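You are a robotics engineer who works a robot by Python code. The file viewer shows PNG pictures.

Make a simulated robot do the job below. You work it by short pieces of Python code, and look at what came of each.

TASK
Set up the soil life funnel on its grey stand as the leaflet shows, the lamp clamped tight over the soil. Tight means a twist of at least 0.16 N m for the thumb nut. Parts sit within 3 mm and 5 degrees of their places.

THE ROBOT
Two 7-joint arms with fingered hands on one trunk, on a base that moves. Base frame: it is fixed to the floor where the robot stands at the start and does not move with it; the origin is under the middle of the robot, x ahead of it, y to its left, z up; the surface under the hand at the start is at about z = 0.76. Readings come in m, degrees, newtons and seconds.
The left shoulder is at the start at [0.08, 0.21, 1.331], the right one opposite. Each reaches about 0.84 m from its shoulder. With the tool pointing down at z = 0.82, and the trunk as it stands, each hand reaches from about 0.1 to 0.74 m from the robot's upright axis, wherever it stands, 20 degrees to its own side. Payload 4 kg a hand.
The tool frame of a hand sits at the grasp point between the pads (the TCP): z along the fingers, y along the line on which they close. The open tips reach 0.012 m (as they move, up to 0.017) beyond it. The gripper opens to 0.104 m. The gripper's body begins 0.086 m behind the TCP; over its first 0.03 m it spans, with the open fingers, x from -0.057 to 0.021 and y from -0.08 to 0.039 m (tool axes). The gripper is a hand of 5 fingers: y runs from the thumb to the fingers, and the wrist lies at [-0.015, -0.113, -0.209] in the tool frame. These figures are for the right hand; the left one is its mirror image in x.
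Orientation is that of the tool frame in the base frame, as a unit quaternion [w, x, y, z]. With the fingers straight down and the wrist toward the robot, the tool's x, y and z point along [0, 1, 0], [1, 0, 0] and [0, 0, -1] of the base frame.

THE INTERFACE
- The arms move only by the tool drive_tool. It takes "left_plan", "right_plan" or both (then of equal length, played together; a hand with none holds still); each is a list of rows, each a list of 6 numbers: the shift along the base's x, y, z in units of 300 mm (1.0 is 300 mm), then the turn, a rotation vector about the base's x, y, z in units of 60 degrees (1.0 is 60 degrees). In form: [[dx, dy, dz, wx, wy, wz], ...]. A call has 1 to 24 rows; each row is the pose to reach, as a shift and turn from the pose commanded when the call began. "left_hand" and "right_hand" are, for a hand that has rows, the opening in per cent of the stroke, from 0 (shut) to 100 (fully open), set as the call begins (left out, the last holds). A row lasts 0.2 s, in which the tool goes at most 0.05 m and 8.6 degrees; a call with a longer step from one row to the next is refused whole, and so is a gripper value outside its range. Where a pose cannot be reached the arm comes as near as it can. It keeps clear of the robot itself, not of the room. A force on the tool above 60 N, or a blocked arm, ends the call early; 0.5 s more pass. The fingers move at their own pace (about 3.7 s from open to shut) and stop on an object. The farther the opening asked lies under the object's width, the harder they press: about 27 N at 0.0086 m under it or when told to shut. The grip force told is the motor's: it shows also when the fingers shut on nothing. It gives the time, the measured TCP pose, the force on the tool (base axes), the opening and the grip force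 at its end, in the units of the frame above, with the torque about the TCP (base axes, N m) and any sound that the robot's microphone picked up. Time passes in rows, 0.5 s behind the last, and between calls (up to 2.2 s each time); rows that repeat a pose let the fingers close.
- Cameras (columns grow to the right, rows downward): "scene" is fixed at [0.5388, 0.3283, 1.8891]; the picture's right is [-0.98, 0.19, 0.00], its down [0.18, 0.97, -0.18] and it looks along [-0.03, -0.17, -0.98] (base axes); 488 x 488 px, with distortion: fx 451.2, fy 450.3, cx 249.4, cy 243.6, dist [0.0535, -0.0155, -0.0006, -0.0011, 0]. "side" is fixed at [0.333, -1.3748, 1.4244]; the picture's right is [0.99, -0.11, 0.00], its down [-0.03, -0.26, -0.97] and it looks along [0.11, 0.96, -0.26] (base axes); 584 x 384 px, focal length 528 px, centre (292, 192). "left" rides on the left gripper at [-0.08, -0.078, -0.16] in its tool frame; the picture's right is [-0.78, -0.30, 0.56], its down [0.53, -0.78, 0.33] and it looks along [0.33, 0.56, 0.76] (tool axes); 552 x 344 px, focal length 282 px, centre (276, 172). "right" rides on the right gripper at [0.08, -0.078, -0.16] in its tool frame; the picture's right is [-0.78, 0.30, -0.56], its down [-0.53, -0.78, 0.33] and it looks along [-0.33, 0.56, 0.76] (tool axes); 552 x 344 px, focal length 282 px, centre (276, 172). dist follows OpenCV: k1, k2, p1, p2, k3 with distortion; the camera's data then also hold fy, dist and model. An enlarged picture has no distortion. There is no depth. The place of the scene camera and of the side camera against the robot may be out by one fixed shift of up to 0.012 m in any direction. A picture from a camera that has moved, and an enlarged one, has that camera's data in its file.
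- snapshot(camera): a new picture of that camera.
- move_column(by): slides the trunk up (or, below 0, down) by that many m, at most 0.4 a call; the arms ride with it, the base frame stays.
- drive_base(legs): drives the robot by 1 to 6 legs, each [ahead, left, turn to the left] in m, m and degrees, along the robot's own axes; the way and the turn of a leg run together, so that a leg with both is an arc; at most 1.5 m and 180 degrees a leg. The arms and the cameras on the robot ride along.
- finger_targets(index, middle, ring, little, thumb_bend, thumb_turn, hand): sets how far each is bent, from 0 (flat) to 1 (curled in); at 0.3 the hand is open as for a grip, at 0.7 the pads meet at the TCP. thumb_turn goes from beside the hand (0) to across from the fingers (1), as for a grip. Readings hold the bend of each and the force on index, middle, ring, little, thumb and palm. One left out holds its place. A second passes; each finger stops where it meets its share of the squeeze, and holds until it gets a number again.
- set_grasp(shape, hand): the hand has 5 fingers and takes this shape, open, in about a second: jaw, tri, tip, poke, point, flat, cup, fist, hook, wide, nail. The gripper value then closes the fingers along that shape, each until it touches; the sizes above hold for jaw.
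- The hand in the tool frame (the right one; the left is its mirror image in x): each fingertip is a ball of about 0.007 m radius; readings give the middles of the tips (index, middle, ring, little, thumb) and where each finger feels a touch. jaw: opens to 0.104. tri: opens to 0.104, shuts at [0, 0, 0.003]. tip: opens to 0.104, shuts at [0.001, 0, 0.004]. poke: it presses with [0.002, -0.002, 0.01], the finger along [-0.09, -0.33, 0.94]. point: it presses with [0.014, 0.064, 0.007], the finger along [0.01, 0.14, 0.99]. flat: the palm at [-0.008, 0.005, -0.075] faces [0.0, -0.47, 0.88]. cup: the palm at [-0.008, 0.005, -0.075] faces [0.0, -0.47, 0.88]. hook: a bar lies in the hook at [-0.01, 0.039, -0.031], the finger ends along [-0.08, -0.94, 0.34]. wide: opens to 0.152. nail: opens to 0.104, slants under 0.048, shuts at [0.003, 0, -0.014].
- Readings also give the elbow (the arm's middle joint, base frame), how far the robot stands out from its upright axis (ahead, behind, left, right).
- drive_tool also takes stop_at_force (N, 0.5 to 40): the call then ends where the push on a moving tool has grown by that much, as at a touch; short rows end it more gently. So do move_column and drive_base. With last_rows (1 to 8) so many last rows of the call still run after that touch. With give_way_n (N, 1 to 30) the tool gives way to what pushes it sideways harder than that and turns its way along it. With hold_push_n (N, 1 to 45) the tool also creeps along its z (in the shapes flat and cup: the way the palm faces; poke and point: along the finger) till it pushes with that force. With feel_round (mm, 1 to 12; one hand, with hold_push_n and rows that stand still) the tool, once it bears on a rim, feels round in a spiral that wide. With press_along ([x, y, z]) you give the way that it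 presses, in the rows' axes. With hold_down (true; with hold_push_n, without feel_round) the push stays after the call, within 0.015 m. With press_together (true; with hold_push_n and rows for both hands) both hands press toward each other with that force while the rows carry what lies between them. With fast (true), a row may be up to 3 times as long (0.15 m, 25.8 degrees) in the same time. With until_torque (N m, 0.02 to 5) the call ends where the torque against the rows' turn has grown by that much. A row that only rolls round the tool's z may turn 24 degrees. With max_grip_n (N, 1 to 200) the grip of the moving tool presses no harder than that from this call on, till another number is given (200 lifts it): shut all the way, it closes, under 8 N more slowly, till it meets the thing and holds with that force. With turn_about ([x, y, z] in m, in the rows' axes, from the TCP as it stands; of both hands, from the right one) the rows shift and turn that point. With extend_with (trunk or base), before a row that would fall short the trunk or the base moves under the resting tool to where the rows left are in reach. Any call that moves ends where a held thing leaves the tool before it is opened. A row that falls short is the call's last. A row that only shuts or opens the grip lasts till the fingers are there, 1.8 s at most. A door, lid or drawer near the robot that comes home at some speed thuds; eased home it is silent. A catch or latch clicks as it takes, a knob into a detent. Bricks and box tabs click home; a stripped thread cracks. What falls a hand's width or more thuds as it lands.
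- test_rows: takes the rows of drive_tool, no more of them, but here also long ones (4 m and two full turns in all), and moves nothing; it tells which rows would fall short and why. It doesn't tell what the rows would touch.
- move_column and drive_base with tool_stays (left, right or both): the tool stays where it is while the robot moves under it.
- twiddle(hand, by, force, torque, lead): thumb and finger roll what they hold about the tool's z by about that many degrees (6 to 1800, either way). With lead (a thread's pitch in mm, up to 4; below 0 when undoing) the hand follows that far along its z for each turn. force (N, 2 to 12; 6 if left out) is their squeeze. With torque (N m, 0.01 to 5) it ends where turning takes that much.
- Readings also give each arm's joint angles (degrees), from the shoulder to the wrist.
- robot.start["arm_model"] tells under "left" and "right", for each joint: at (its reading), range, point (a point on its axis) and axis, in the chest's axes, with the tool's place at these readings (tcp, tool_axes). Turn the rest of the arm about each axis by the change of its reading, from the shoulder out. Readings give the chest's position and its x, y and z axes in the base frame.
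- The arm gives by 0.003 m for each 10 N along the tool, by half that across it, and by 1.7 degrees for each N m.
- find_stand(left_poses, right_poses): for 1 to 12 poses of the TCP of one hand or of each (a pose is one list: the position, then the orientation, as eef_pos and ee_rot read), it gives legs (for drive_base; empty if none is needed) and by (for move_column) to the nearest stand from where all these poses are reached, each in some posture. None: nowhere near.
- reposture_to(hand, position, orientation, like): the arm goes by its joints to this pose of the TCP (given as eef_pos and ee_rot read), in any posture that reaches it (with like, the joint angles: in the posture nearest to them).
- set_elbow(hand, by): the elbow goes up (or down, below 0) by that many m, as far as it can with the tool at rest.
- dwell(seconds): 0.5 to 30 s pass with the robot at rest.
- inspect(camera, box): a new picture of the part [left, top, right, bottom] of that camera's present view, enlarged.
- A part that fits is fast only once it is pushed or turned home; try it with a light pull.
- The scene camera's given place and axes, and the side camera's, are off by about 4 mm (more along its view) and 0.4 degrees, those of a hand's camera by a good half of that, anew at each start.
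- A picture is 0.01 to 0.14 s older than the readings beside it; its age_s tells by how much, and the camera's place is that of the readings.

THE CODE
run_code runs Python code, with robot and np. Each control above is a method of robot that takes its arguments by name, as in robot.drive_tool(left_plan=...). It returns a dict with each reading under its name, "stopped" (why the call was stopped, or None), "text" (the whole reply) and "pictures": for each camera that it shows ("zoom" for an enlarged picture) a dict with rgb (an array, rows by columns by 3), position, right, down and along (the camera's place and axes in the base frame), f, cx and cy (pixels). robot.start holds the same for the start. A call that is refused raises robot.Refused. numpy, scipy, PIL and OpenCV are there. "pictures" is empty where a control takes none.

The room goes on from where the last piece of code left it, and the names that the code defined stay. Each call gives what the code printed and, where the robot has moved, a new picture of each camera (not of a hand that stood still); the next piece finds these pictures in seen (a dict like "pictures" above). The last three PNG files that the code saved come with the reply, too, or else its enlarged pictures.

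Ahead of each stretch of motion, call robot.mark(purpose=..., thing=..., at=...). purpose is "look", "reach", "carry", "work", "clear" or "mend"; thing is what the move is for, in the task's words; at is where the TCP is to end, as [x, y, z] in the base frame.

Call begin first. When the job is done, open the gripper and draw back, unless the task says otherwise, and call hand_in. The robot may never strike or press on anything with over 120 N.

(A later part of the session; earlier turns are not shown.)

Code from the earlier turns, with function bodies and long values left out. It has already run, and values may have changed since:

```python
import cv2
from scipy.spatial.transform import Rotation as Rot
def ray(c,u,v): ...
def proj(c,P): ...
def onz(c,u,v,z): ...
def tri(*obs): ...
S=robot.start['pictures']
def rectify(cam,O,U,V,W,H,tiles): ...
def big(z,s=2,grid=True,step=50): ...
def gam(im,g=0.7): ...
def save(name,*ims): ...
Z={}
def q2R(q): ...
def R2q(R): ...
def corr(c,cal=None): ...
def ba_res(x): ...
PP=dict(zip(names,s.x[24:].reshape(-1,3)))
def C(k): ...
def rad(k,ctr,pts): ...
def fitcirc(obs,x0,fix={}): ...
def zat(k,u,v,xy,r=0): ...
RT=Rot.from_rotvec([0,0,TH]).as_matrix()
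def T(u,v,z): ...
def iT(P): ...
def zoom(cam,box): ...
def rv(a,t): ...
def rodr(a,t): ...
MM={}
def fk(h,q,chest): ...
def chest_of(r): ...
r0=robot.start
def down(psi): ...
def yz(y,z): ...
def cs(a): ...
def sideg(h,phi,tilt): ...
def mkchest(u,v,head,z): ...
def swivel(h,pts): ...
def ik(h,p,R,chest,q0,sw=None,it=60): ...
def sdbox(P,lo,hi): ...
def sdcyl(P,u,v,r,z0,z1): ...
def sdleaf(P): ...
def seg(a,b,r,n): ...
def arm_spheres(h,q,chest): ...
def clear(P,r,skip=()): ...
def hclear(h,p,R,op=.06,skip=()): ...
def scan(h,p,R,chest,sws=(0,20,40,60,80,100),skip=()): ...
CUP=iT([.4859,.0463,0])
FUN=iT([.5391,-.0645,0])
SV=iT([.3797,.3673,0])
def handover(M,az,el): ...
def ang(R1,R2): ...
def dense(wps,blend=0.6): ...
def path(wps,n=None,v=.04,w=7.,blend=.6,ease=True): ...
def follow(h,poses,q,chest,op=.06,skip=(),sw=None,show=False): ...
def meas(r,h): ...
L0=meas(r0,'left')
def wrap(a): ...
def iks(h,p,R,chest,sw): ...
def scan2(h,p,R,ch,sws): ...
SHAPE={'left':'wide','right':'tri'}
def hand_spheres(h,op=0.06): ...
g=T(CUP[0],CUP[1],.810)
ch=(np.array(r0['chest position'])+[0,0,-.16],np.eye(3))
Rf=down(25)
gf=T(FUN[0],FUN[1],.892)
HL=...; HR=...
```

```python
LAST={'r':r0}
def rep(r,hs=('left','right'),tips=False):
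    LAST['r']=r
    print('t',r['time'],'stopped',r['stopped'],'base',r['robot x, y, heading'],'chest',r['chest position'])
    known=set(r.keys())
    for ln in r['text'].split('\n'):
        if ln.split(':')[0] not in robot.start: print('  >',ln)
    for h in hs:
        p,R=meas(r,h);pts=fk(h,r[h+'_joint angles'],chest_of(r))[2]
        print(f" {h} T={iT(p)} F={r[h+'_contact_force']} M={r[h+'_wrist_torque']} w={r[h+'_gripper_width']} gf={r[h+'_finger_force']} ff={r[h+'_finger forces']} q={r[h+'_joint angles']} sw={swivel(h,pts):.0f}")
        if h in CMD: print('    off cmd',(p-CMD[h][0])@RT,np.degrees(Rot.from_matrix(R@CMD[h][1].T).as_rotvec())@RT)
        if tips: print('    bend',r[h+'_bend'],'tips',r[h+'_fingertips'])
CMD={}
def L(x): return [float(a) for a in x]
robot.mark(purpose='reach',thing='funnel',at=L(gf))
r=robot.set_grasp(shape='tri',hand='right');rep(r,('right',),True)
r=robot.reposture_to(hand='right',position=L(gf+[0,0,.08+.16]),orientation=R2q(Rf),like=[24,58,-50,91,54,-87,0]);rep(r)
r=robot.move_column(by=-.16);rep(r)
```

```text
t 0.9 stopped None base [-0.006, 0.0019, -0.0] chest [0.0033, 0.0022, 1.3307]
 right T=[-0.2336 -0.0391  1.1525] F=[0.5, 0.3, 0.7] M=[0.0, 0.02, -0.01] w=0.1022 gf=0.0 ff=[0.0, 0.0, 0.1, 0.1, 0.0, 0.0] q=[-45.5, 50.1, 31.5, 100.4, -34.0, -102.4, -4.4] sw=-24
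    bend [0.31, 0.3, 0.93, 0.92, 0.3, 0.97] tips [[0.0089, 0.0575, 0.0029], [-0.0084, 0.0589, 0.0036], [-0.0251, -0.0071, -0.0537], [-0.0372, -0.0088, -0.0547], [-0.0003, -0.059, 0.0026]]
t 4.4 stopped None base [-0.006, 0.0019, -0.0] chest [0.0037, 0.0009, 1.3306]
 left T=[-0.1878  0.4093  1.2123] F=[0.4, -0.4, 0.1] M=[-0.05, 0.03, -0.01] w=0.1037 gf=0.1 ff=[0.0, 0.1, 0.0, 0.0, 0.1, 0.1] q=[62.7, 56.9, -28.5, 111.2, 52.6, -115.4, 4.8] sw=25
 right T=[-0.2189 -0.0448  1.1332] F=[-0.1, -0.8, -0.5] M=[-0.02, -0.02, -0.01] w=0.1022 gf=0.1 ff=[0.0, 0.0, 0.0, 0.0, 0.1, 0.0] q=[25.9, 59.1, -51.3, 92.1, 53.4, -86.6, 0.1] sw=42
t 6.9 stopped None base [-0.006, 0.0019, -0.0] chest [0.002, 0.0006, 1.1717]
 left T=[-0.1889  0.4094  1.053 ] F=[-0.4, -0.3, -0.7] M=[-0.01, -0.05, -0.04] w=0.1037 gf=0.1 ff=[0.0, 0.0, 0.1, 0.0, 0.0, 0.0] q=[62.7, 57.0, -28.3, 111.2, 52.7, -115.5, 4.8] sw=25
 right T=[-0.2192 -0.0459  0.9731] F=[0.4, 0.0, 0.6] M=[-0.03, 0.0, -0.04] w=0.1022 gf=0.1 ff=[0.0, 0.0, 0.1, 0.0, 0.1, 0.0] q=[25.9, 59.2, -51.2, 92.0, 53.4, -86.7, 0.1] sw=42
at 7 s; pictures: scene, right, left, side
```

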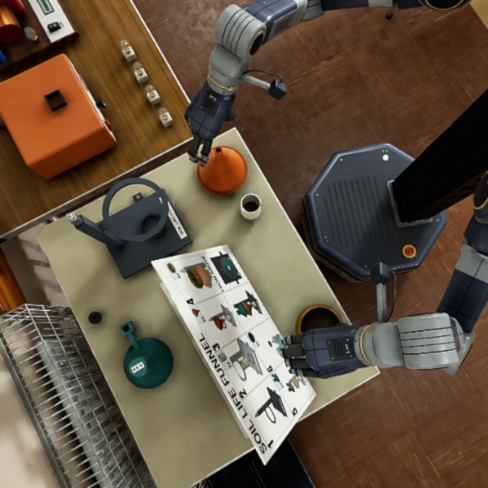

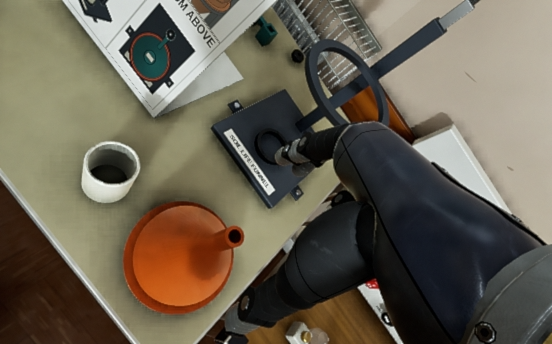

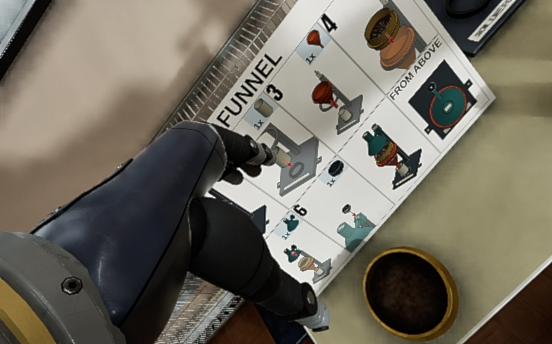

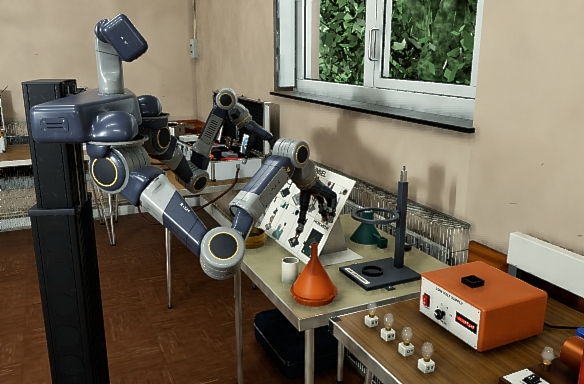

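```python
def circ(c,r,n=72,axis=None):
    a=np.linspace(0,2*np.pi,n,endpoint=False)
    if axis is None: e1,e2=np.array([1.,0,0]),np.array([0,1.,0])
    else:
        axis=axis/np.linalg.norm(axis);e1=np.cross(axis,[.31,.77,.12]);e1/=np.linalg.norm(e1);e2=np.cross(axis,e1)
    return np.asarray(c)+r*(np.cos(a)[:,None]*e1+np.sin(a)[:,None]*e2)
def overlay(z,sets,g=.6,col=(0,255,0)):
    im=gam(big(z),g).copy();c=corr(z)
    for P in sets:
        P=np.atleast_2d(P)
        for p in proj(c,P)*2-.5:
            if np.all(np.abs(p)<5000):cv2.circle(im,(int(round(p[0]*16)),int(round(p[1]*16))),24,col,-1,cv2.LINE_AA,4)
    return im
def tipsW(r,h):
    p,R=meas(r,h);return np.array(r[h+'_fingertips'])@R.T+p
STATIC=[circ(T(0,0,.958),.0688),circ(T(0,0,.958),.0572),circ(T(0,0,.784),.0318),circ(T(0,0,.784),.0259),np.array([PP[n] for n in PP])]
Z['r2_cf']=zoom('right',[70,130,270,255]);Z['r2_st']=zoom('right',[180,85,380,210]);Z['r2_top']=zoom('right',[270,0,490,137])
extra=[circ([.4859,.0463,.826],.0247),circ([.5391,-.0645,.9172],.009,24),circ([.5391,-.0645,.783],.0647),tipsW(r,'right')]
for n,k in zip('abc',['r2_cf','r2_st','r2_top']): save(n+'.png',overlay(Z[k],STATIC+extra))
p,R=meas(r,'right');z=Z['r2_cf'];print((z['position']-p)@R,z['right']@R,z['down']@R,z['along']@R)
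p,R=meas(r0,'right');z=S['right'];print((z['position']-p)@R,z['right']@R,z['down']@R,z['along']@R)
```

```text
[ 0.0799 -0.0776 -0.1599] [-0.7766  0.296  -0.5562] [-0.5347 -0.7765  0.3332] [-0.3331  0.5562  0.7613]
[ 0.0788 -0.0782 -0.159 ] [-0.776   0.2962 -0.5569] [-0.5357 -0.7755  0.3341] [-0.3329  0.5576  0.7604]
at 7 s; pictures: a.png, b.png, c.png
```

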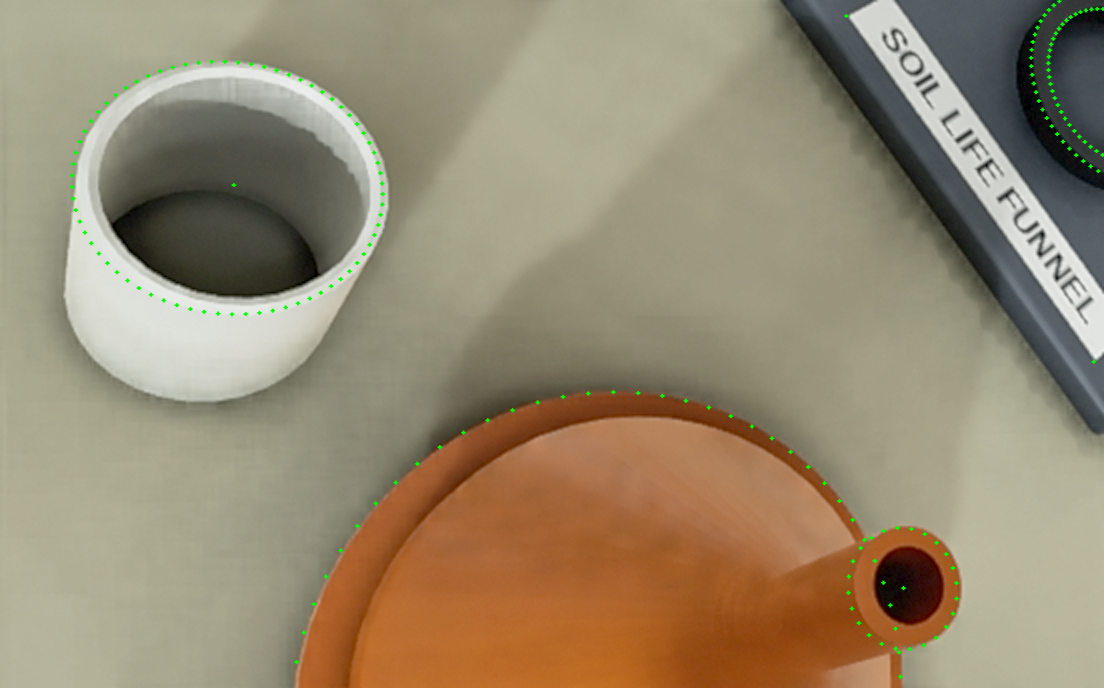

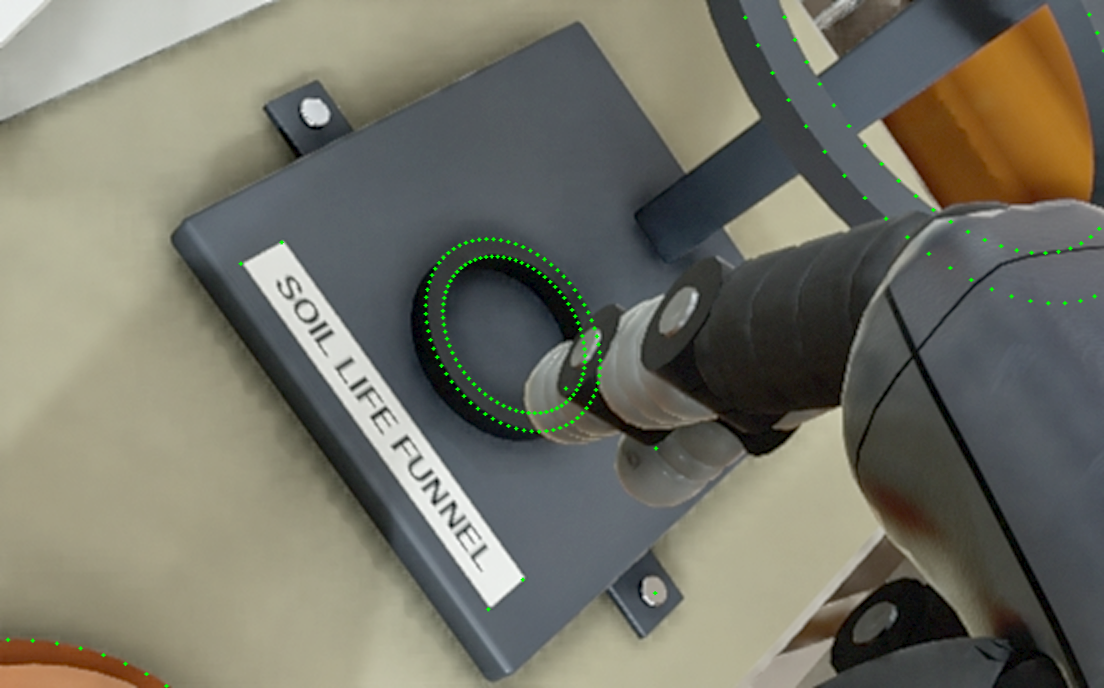

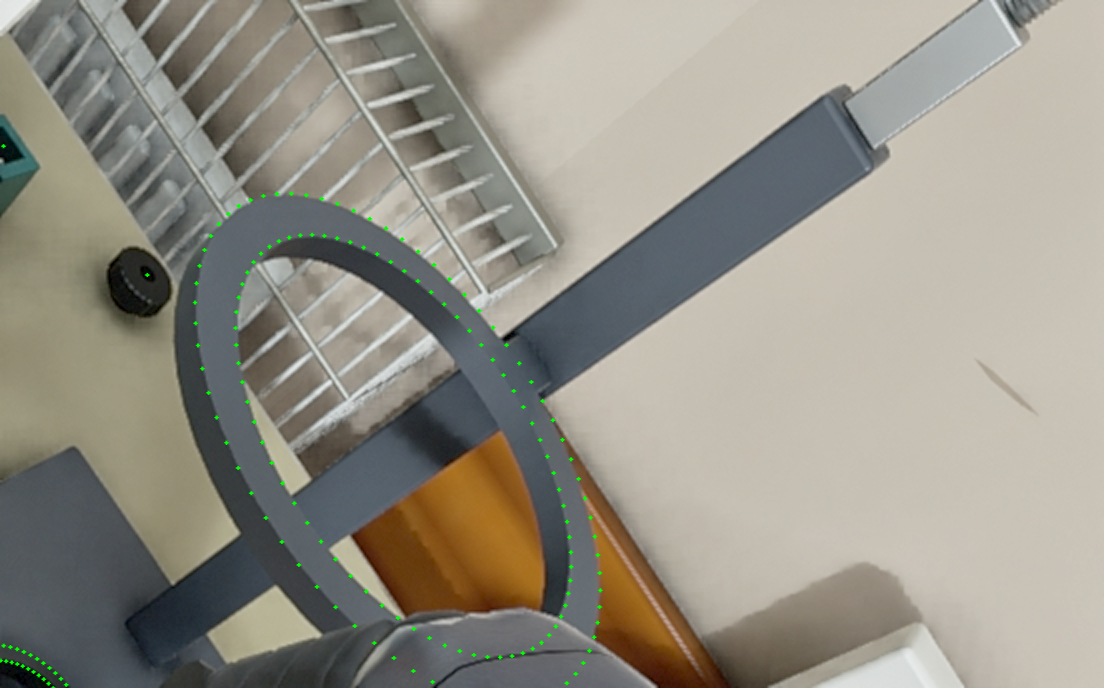

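```python
def rows_of(h,poses):
    p0,R0_=CMD[h]
    return [L(np.r_[(p-p0)/.3,np.degrees(Rot.from_matrix(R@R0_.T).as_rotvec())/60]) for p,R in poses]
def go(left=None,right=None,quiet=False,tips=False,**kw):
    a={}
    if left is not None:a['left_plan']=rows_of('left',left)
    if right is not None:a['right_plan']=rows_of('right',right)
    r=robot.drive_tool(**a,**kw)
    hs=[]
    for h,pl in(('left',left),('right',right)):
        if pl is not None:
            hs.append(h)
            CMD[h]=pl[-1] if (r['stopped'] is None and 'hold_push_n' not in kw and 'give_way_n' not in kw) else meas(r,h)
    LAST['r']=r
    if not quiet or r['stopped']: rep(r,hs,tips)
    return r
def test(left=None,right=None):
    a={}
    if left is not None:a['left_plan']=rows_of('left',left)
    if right is not None:a['right_plan']=rows_of('right',right)
    t=robot.test_rows(**a)['text'];print([l for l in t.split('\n') if 'fingertips' not in l]);return t.startswith('every row')
def to(h,*wps,**kw): return path([CMD[h]]+list(wps),**kw)
def stay(h,n): return [CMD[h]]*n
def sim(h,poses,op=.06,skip=(),**kw):
    r=LAST['r'];return follow(h,poses,np.array(r[h+'_joint angles']),chest_of(r),op,skip,**kw)
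CMD['right']=(gf+[0,0,.0805],Rf);CMD['left']=(meas(r,'left')[0],down(-18.5))
gf2=T(FUN[0],FUN[1]-.0004,.894)
r=go(right=to('right',(gf2,Rf),n=9),right_hand=36,tips=True)
z=zoom('right',[180,130,380,255]);z2=zoom('side',[265,200,375,272])
save('a.png',overlay(z,[tipsW(r,'right'),extra[1]]));save('b.png',overlay(z2,[tipsW(r,'right'),extra[1]]))
```

```text
t 9.0 stopped None base [-0.006, 0.0019, -0.0] chest [0.0021, 0.0006, 1.1716]
  > right joints allow a turn about the tool's z of: [90.0, -120.0]
 right T=[-0.2184 -0.0464  0.8927] F=[0.1, -0.1, 1.6] M=[0.03, 0.0, -0.03] w=0.0377 gf=0.1 ff=[0.0, 0.1, 0.0, 0.0, 0.1, 0.1] q=[28.6, 48.3, -56.0, 90.5, 46.6, -78.1, -5.5] sw=39
    off cmd [ 0.0007 -0.0005 -0.0013] [-0.1617 -0.0092 -0.0175]
    bend [0.55, 0.56, 0.95, 0.96, 0.55, 1.0] tips [[0.009, 0.0262, 0.004], [-0.0089, 0.0261, 0.0044], [-0.0248, -0.0067, -0.0554], [-0.0356, -0.0085, -0.0614], [-0.0007, -0.0267, 0.0031]]
at 9 s; pictures: scene, right, side, a.png, b.png
```

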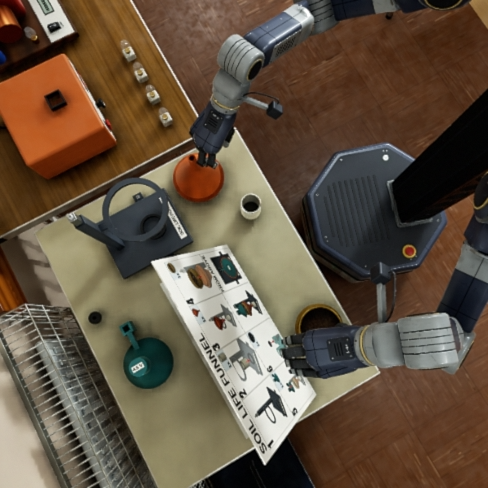

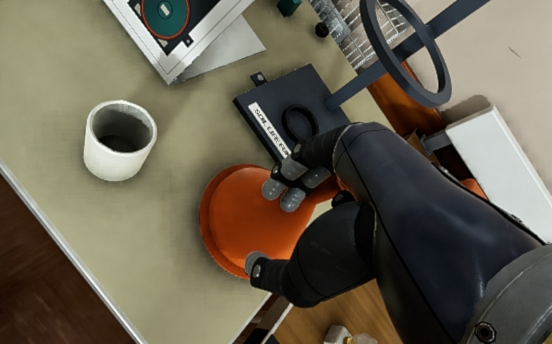

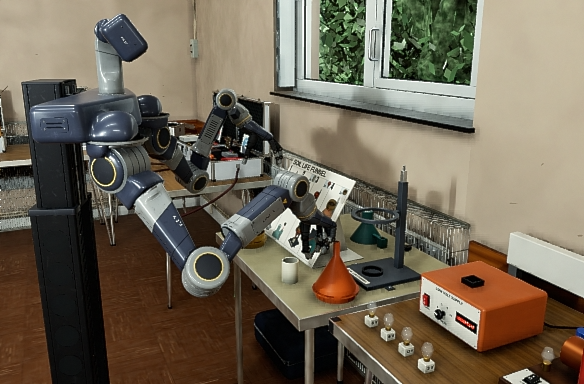

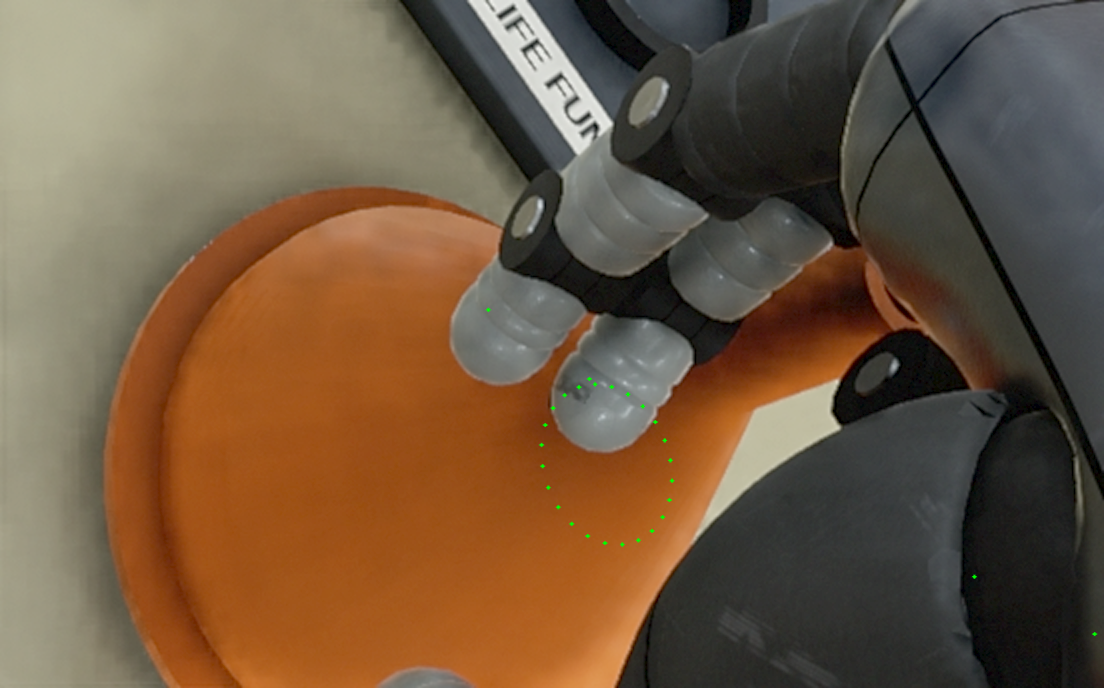

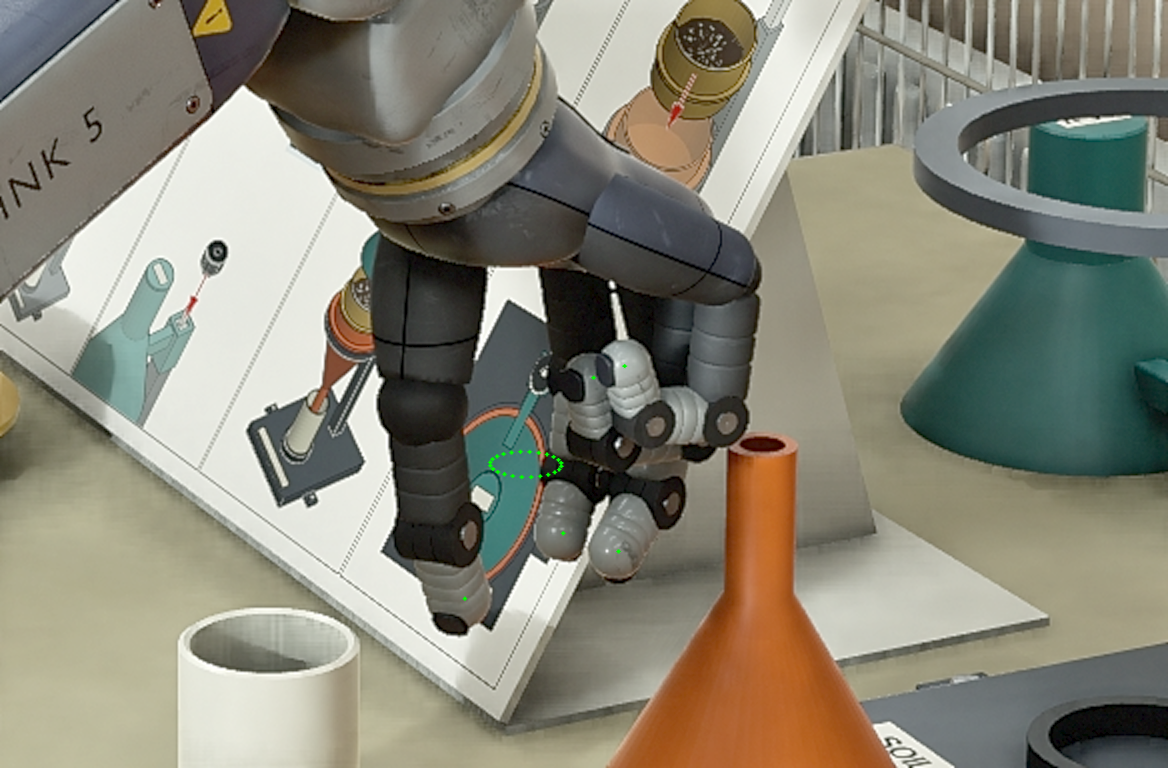

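```python
print(r['text'])
Z['sc3']=zoom('scene',[150,125,270,245]);Z['sd3']=zoom('side',[275,232,395,311]);Z['r3']=zoom('right',[170,155,380,286])
for n,k in zip('abc',['sc3','sd3','r3']): save(n+'.png',overlay(Z[k],STATIC+extra[:1]))
```

```text
time: 9.0
left_eef_pos: [0.4237, 0.3766, 1.0525]
left_ee_rot: [-0.001, 0.708, 0.707, -0.002]
left_contact_force: [1.0, 0.1, 0.3]
left_wrist_torque: [0.01, 0.01, 0.01]
left_gripper_width: 0.1037
left_finger_force: 0.0
left_shape: jaw
left_bend: [0.3, 0.3, 0.3, 0.3, 0.3, 0.97]
left_finger forces: [0.1, 0.0, 0.0, 0.0, 0.0, 0.1]
left_fingertips: [[-0.0059, 0.0577, 0.0035], [0.0103, 0.0589, 0.0033], [0.0276, 0.0602, -0.0001], [0.0433, 0.0579, -0.0186], [0.0007, -0.0588, 0.0014]]
left_joint angles: [62.7, 57.0, -28.4, 111.2, 52.6, -115.4, 4.8]
left_elbow: [0.1815, 0.4274, 0.9937]
right_eef_pos: [0.54, -0.0651, 0.8927]
right_ee_rot: [0.001, 0.395, 0.919, -0.001]
right_contact_force: [0.1, -0.1, 1.6]
right_wrist_torque: [0.03, 0.0, -0.03]
right_gripper_width: 0.0377
right_finger_force: 0.1
right_shape: tri
right_bend: [0.55, 0.56, 0.95, 0.96, 0.55, 1.0]
right_finger forces: [0.0, 0.1, 0.0, 0.0, 0.1, 0.1]
right_fingertips: [[0.009, 0.0262, 0.004], [-0.0089, 0.0261, 0.0044], [-0.0248, -0.0067, -0.0554], [-0.0356, -0.0085, -0.0614], [-0.0007, -0.0267, 0.0031]]
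right_joint angles: [28.6, 48.3, -56.0, 90.5, 46.6, -78.1, -5.5]
right_elbow: [0.2637, -0.3256, 0.9636]
right joints allow a turn about the tool's z of: [90.0, -120.0]
trunk travel left (down, up): [-0.546, 0.294]
robot x, y, heading: [-0.006, 0.0019, -0.0]
stands out: [0.599, 0.27, 0.5, 0.401]
chest position: [0.0021, 0.0006, 1.1716]
chest axes: [[1.0, 0.0, -0.0025], [0.0, 1.0, -0.0007], [0.0025, 0.0007, 1.0]]
at 9 s; pictures: a.png, b.png, c.png
```

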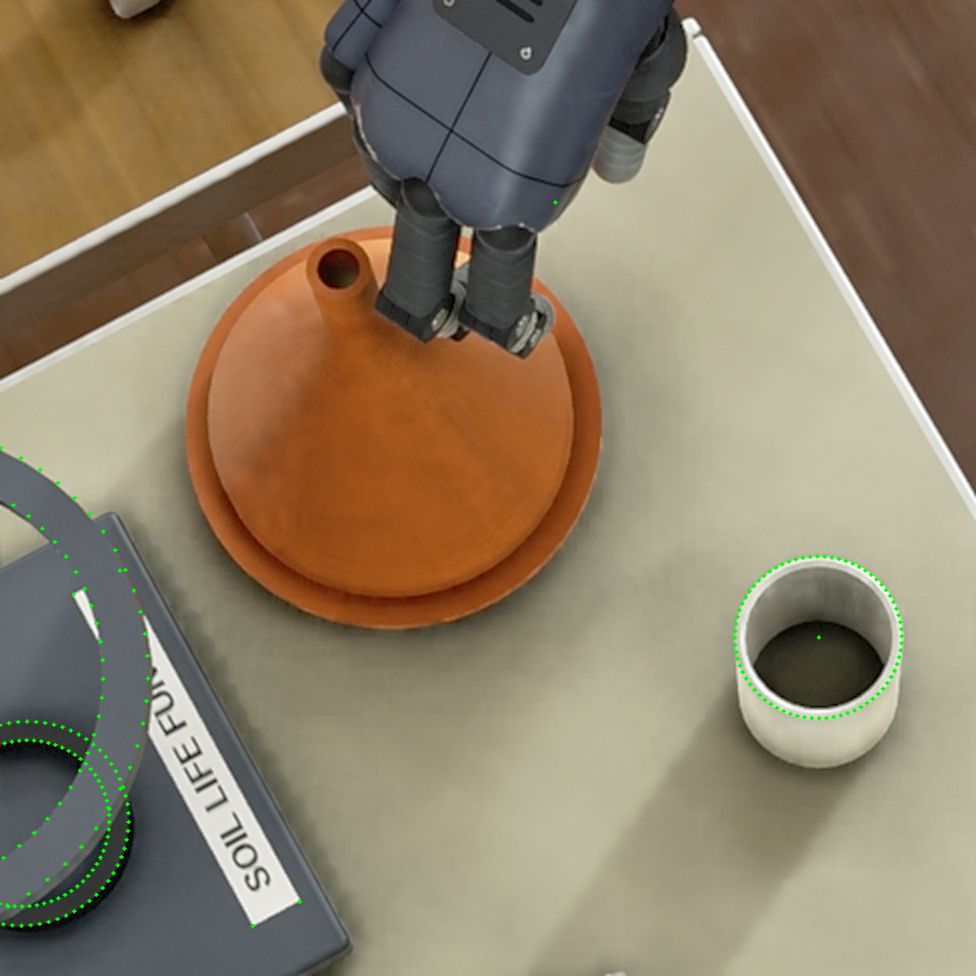

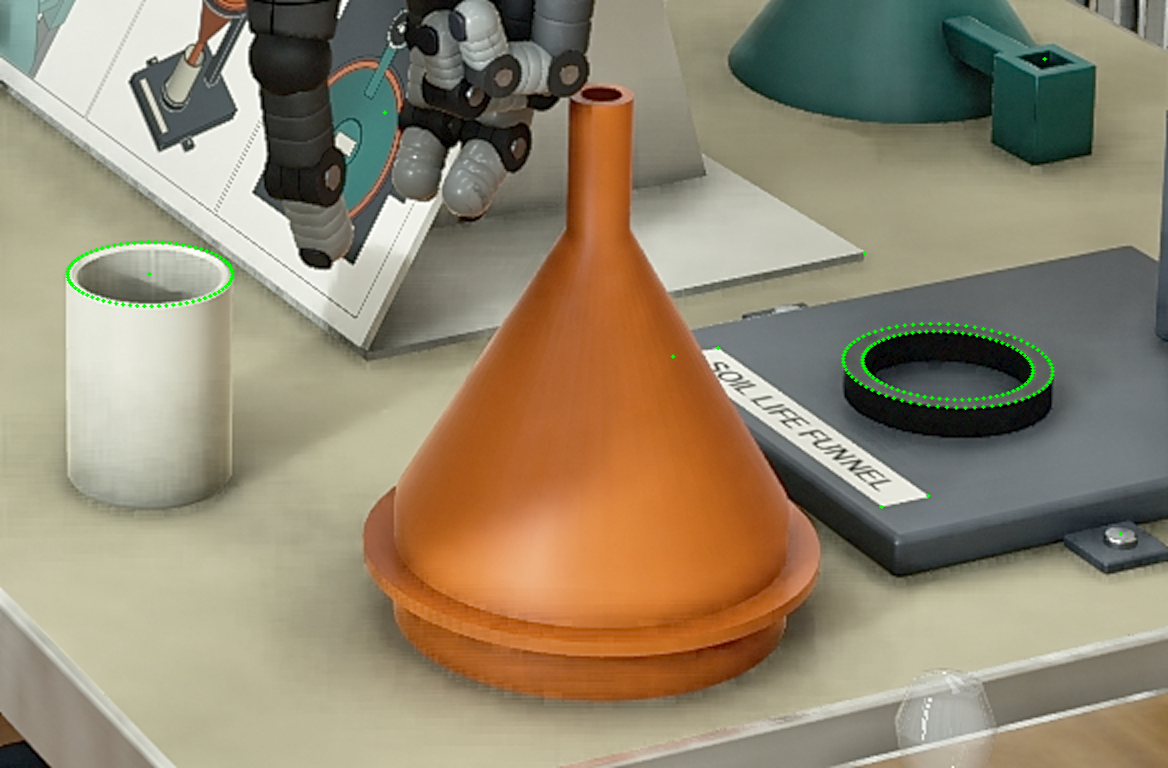

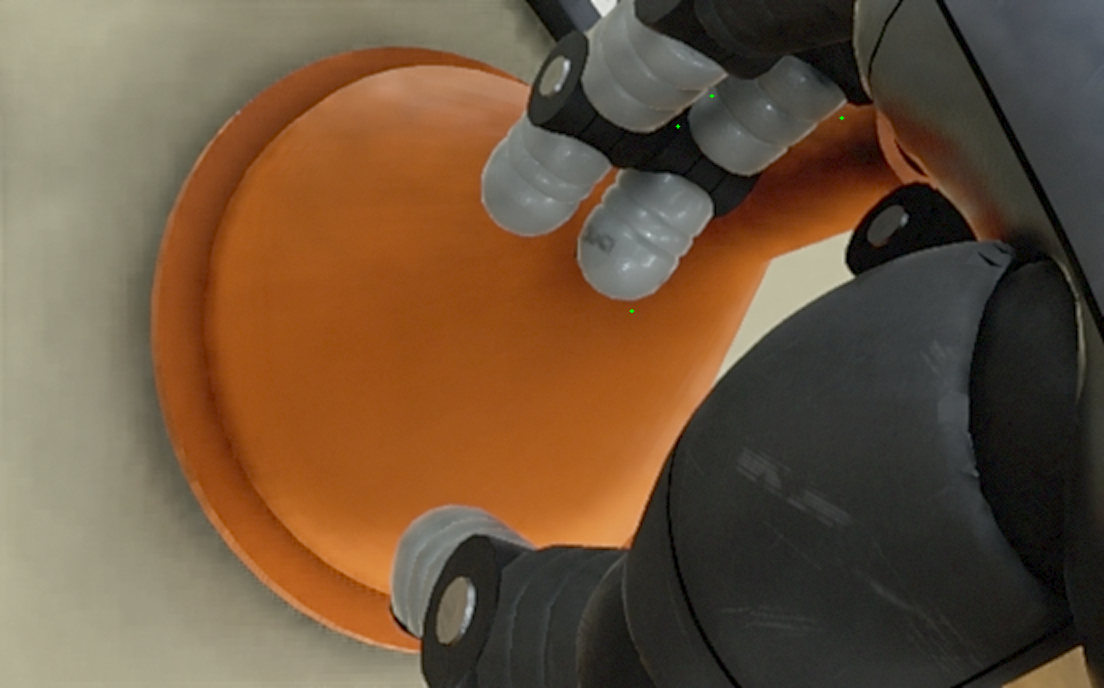

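```python
P,e=tri((C('sc3'),339/2,269/2),(C('sd3'),602/2,94/2));print(iT(P),e)
fc,e=fitcirc({'sc3':[(185,428),(603,425),(395,226),(395,627)],'sd3':[(362,538),(821,552),(590,641)],'r3':[(152,320),(395,46),(400,650)]},[P[0],P[1],.783,.0647]);print(iT(fc[:3]),fc[3],e)
FUN=iT(P);gf2=T(FUN[0],FUN[1],.894)
up=np.array([0,0,1.])
pl=to('right',(CMD['right'][0]+.055*up,Rf),(gf2+.055*up,Rf),(gf2,Rf),v=.018,blend=.15)
for p,R in pl:print(iT(p))
sim('right',pl,.04,('funnel0',))
robot.mark(purpose='mend',thing='funnel',at=L(gf2))
r=go(right=pl,right_hand=40,tips=True)
z=zoom('right',[180,130,380,255]);z2=zoom('side',[280,200,390,272])
save('a.png',overlay(z,[tipsW(r,'right'),circ(P,.009,24)]));save('b.png',overlay(z2,[tipsW(r,'right'),circ(P,.009,24)]))
```

```text
[-0.1578 -0.0577  0.9171] [0.0002, 0.0002]
[-0.1579 -0.0578  0.7825] 0.06486864735516557 1.9
[-0.2191 -0.0459  0.8994]
[-0.2191 -0.0459  0.9103]
[-0.2191 -0.0459  0.9266]
[-0.218  -0.0462  0.9428]
[-0.2044 -0.0487  0.9489]
[-0.1884 -0.0518  0.949 ]
[-0.1724 -0.0549  0.9489]
[-0.1589 -0.0575  0.9428]
[-0.1578 -0.0577  0.9266]
[-0.1578 -0.0577  0.9103]
[-0.1578 -0.0577  0.8994]
[-0.1578 -0.0577  0.894 ]
  right n=12 q=[20, 56, -52, 73, 51, -72, -11] sw=42 err=0.0000 dq=4 arm=('ring', 0.216) hand=('ring', 0.047) minq2=49 minq6=72 elbow=[-0.5221 -0.2017  0.9941]
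t 11.9 stopped None base [-0.006, 0.0019, -0.0] chest [0.0023, 0.0006, 1.1715]
  > right joints allow a turn about the tool's z of: [140.0, -70.0]
 right T=[-0.1573 -0.0576  0.8944] F=[0.5, 0.0, 0.0] M=[-0.01, 0.01, -0.03] w=0.0414 gf=0.0 ff=[0.0, 0.1, 0.1, 0.0, 0.1, 0.0] q=[21.0, 56.1, -53.1, 74.0, 50.8, -72.4, -10.0] sw=42
    off cmd [0.0005 0.0001 0.0004] [-0.1617 -0.0092 -0.0175]
    bend [0.54, 0.54, 0.95, 0.96, 0.54, 1.0] tips [[0.0092, 0.0274, 0.0037], [-0.0087, 0.0275, 0.0037], [-0.0248, -0.0067, -0.0554], [-0.0356, -0.0085, -0.0614], [-0.0004, -0.0284, 0.0027]]
at 12 s; pictures: scene, right, side, a.png, b.png
```

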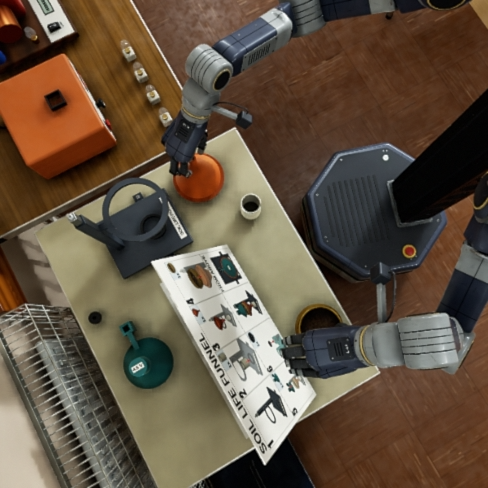

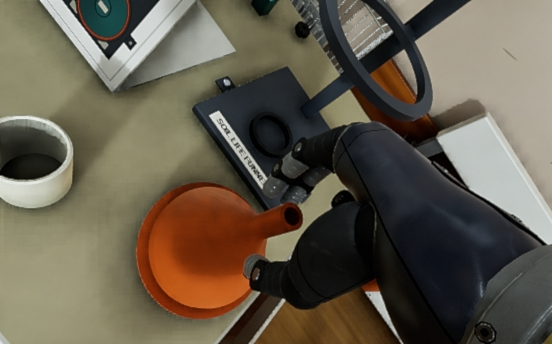

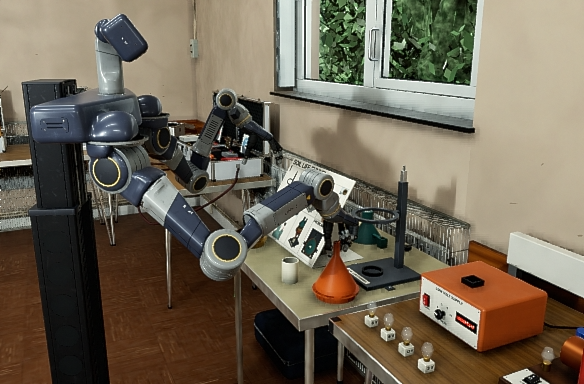

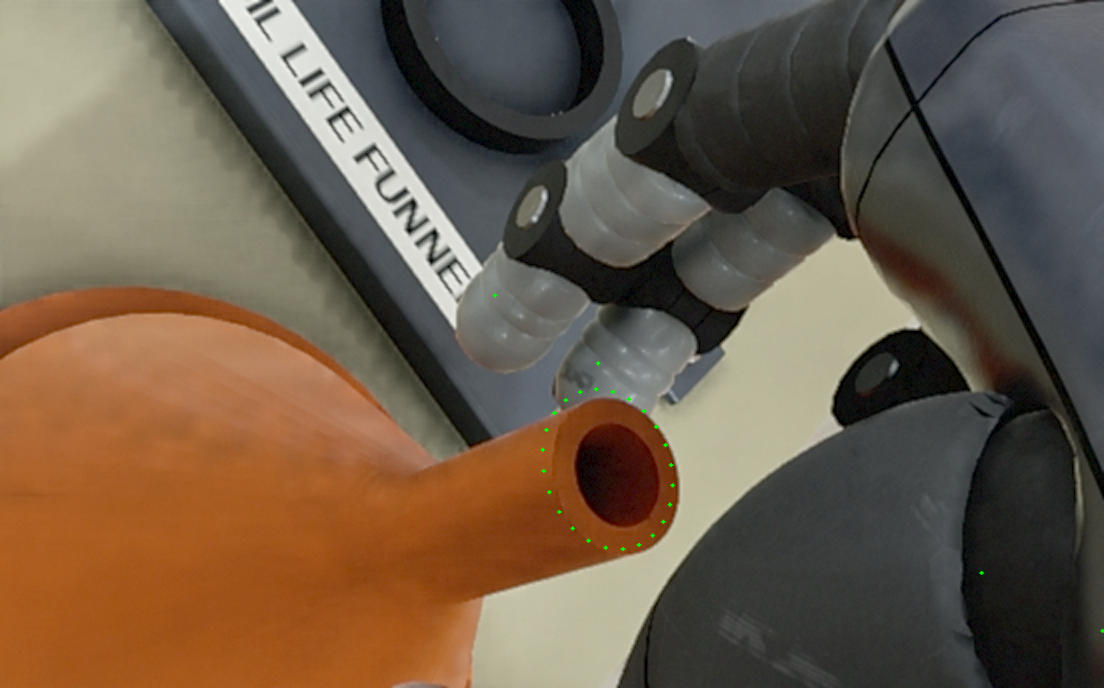

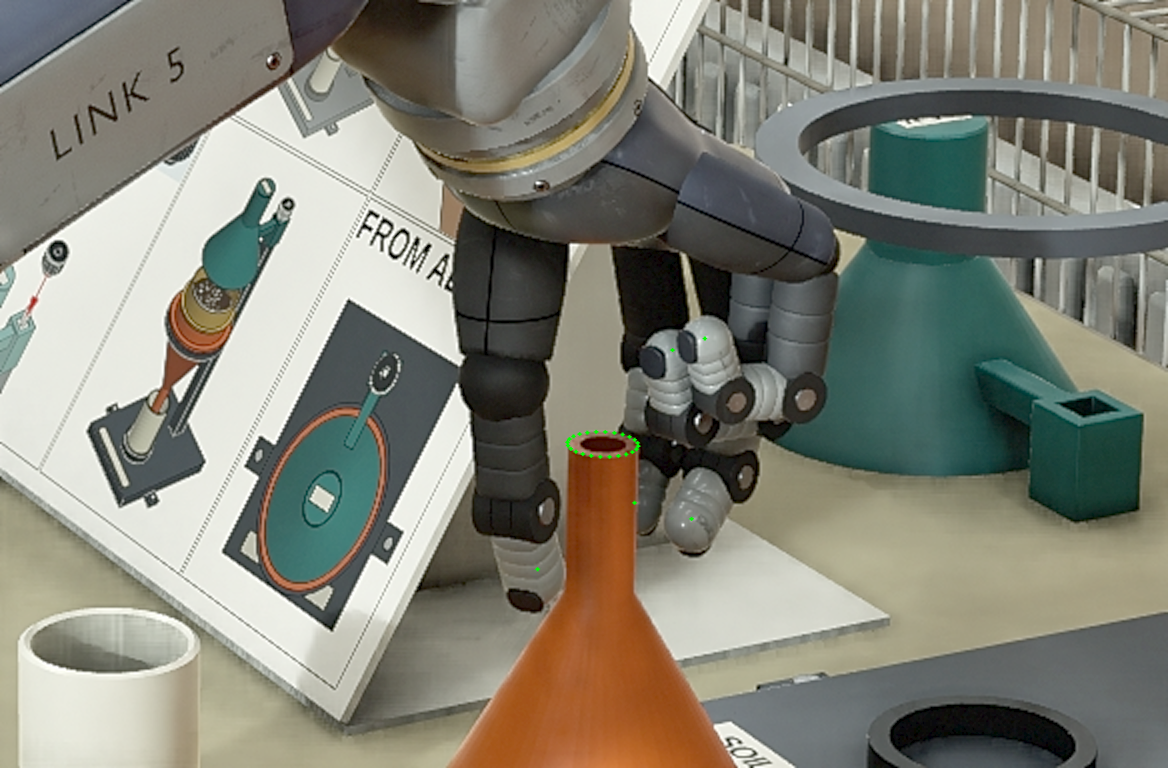

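```python
robot.mark(purpose='reach',thing='funnel',at=L(gf2))
r=go(right=stay('right',1),right_hand=0,max_grip_n=22,tips=True)
z=zoom('right',[180,160,380,285]);z2=zoom('side',[275,215,405,305])
fm=[tipsW(r,'right'),circ(P,.009,24),circ([P[0],P[1],.783],.0647)]
save('a.png',overlay(z,fm));save('b.png',overlay(z2,fm))
```

```text
t 14.0 stopped None base [-0.006, 0.0019, -0.0] chest [0.0023, 0.0007, 1.1714]
  > left_mean force: [-0.05, -0.32, 0.02]
  > right_mean force: [0.1, 0.21, -0.03]
  > right_touch: [[0.0044, 0.0081, 0.0033], [-0.0064, 0.0051, 0.0036], -, -, [-0.0005, -0.0057, 0.0027]]
  > right joints allow a turn about the tool's z of: [140.0, -70.0]
 right T=[-0.1574 -0.0572  0.8945] F=[-0.3, 0.2, 0.8] M=[0.01, -0.06, 0.0] w=0.0081 gf=22.3 ff=[9.2, 8.3, 0.0, 0.0, 18.2, 0.0] q=[21.0, 56.1, -53.1, 74.1, 50.8, -72.4, -10.0] sw=42
    off cmd [0.0004 0.0005 0.0005] [-0.1617 -0.0092 -0.0175]
    bend [0.68, 0.7, 0.98, 1.0, 0.66, 1.0] tips [[0.0088, 0.01, 0.0043], [-0.0126, 0.0074, 0.003], [-0.0262, -0.0072, -0.06], [-0.0357, -0.007, -0.0668], [0.0006, -0.0115, 0.0018]]
at 14 s; pictures: scene, right, side, a.png, b.png
```

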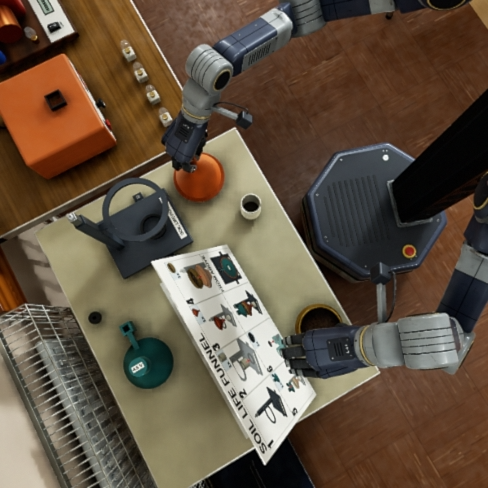

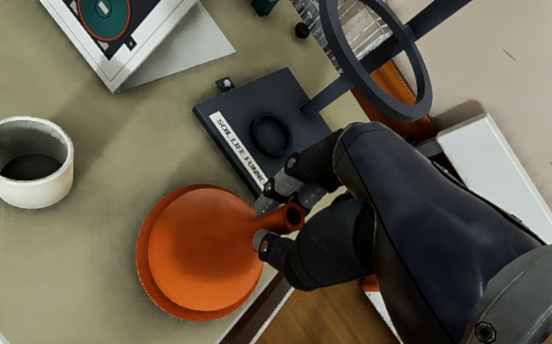

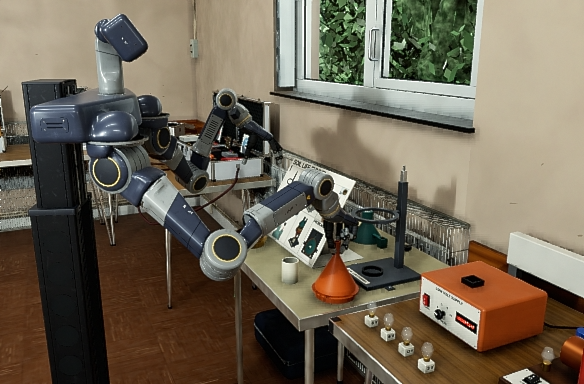

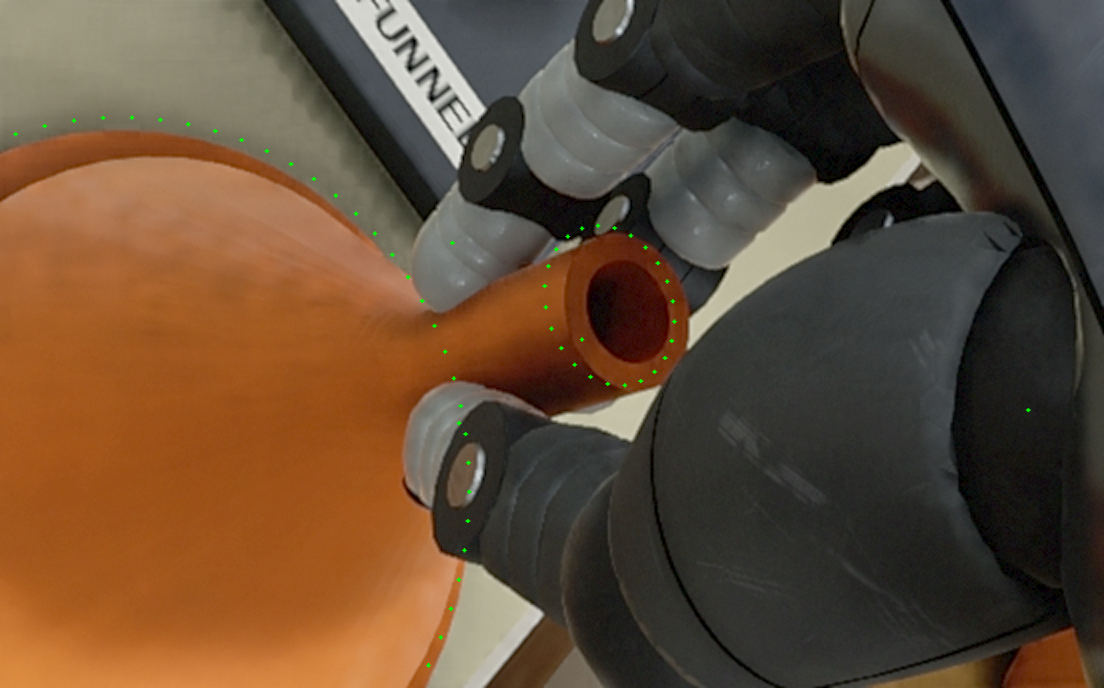

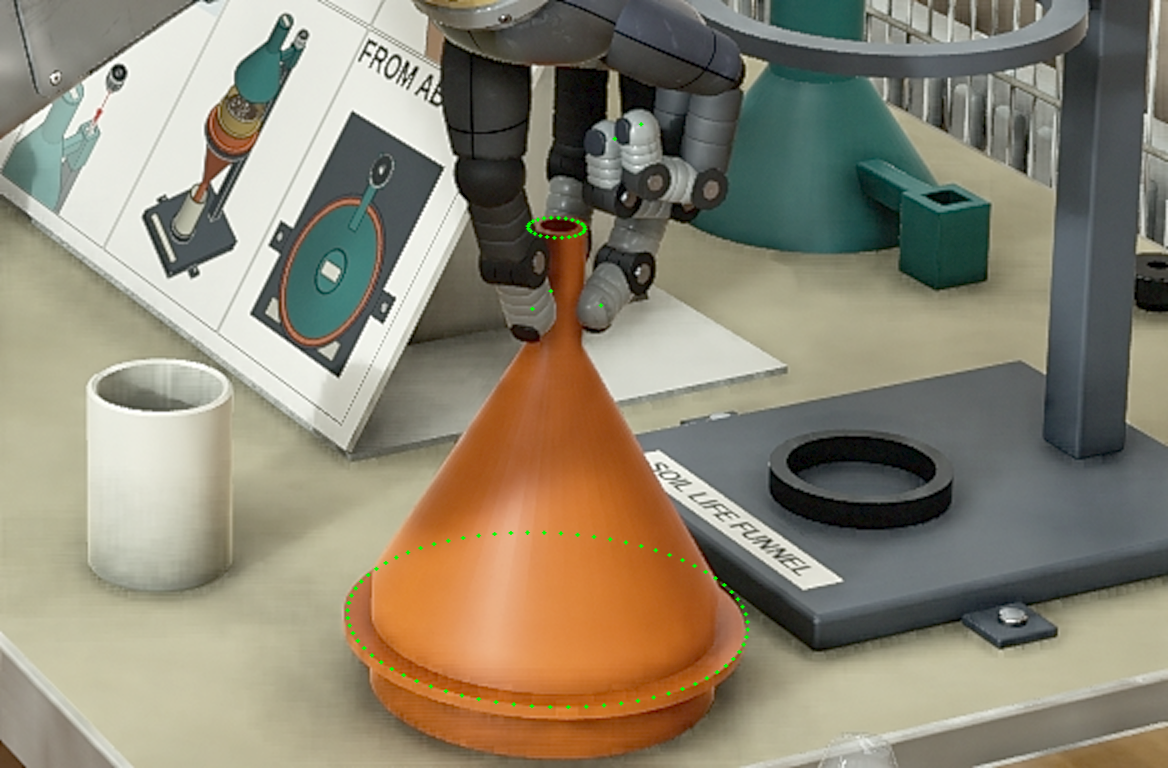

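```python
HR,HL=handover([-.22,.10,1.06],60,25)
robot.mark(purpose='carry',thing='funnel',at=L(HR[0]))
pl=to('right',(T(FUN[0]-.015,FUN[1]+.005,.925),Rf),n=4)
r=go(right=pl+[pl[-1]]*3,max_grip_n=16,tips=True)
z=zoom('right',[120,160,320,285]);z2=zoom('side',[265,205,395,295])
save('a.png',overlay(z,[tipsW(r,'right')]));save('b.png',overlay(z2,[tipsW(r,'right')]))
```

```text
t 15.5 stopped None base [-0.006, 0.0019, -0.0] chest [0.0024, 0.0007, 1.1714]
  > left_mean force: [-0.06, -0.33, 0.21]
  > right_mean force: [0.22, 0.16, -1.05]
  > right_touch: [[0.0072, 0.0079, 0.0045], [-0.0049, 0.0048, 0.0067], -, -, [0.0007, -0.0062, 0.0017]]
  > right joints allow a turn about the tool's z of: [100.0, -90.0]
 right T=[-0.1731 -0.0538  0.9261] F=[0.3, 0.0, -1.2] M=[0.01, 0.02, 0.01] w=0.0063 gf=16.0 ff=[12.9, 15.5, 0.0, 0.0, 14.3, 0.1] q=[21.9, 57.7, -51.9, 79.4, 51.3, -77.5, -6.8] sw=42
    off cmd [-0.0003 -0.0012  0.0011] [-0.1617 -0.0092 -0.0175]
    bend [0.66, 0.7, 1.0, 1.0, 0.66, 1.0] tips [[0.01, 0.0102, 0.0041], [-0.0085, 0.0069, 0.0041], [-0.0246, -0.0037, -0.0649], [-0.0357, -0.005, -0.0698], [0.0018, -0.0107, 0.0015]]
at 16 s; pictures: scene, right, side, a.png, b.png
```

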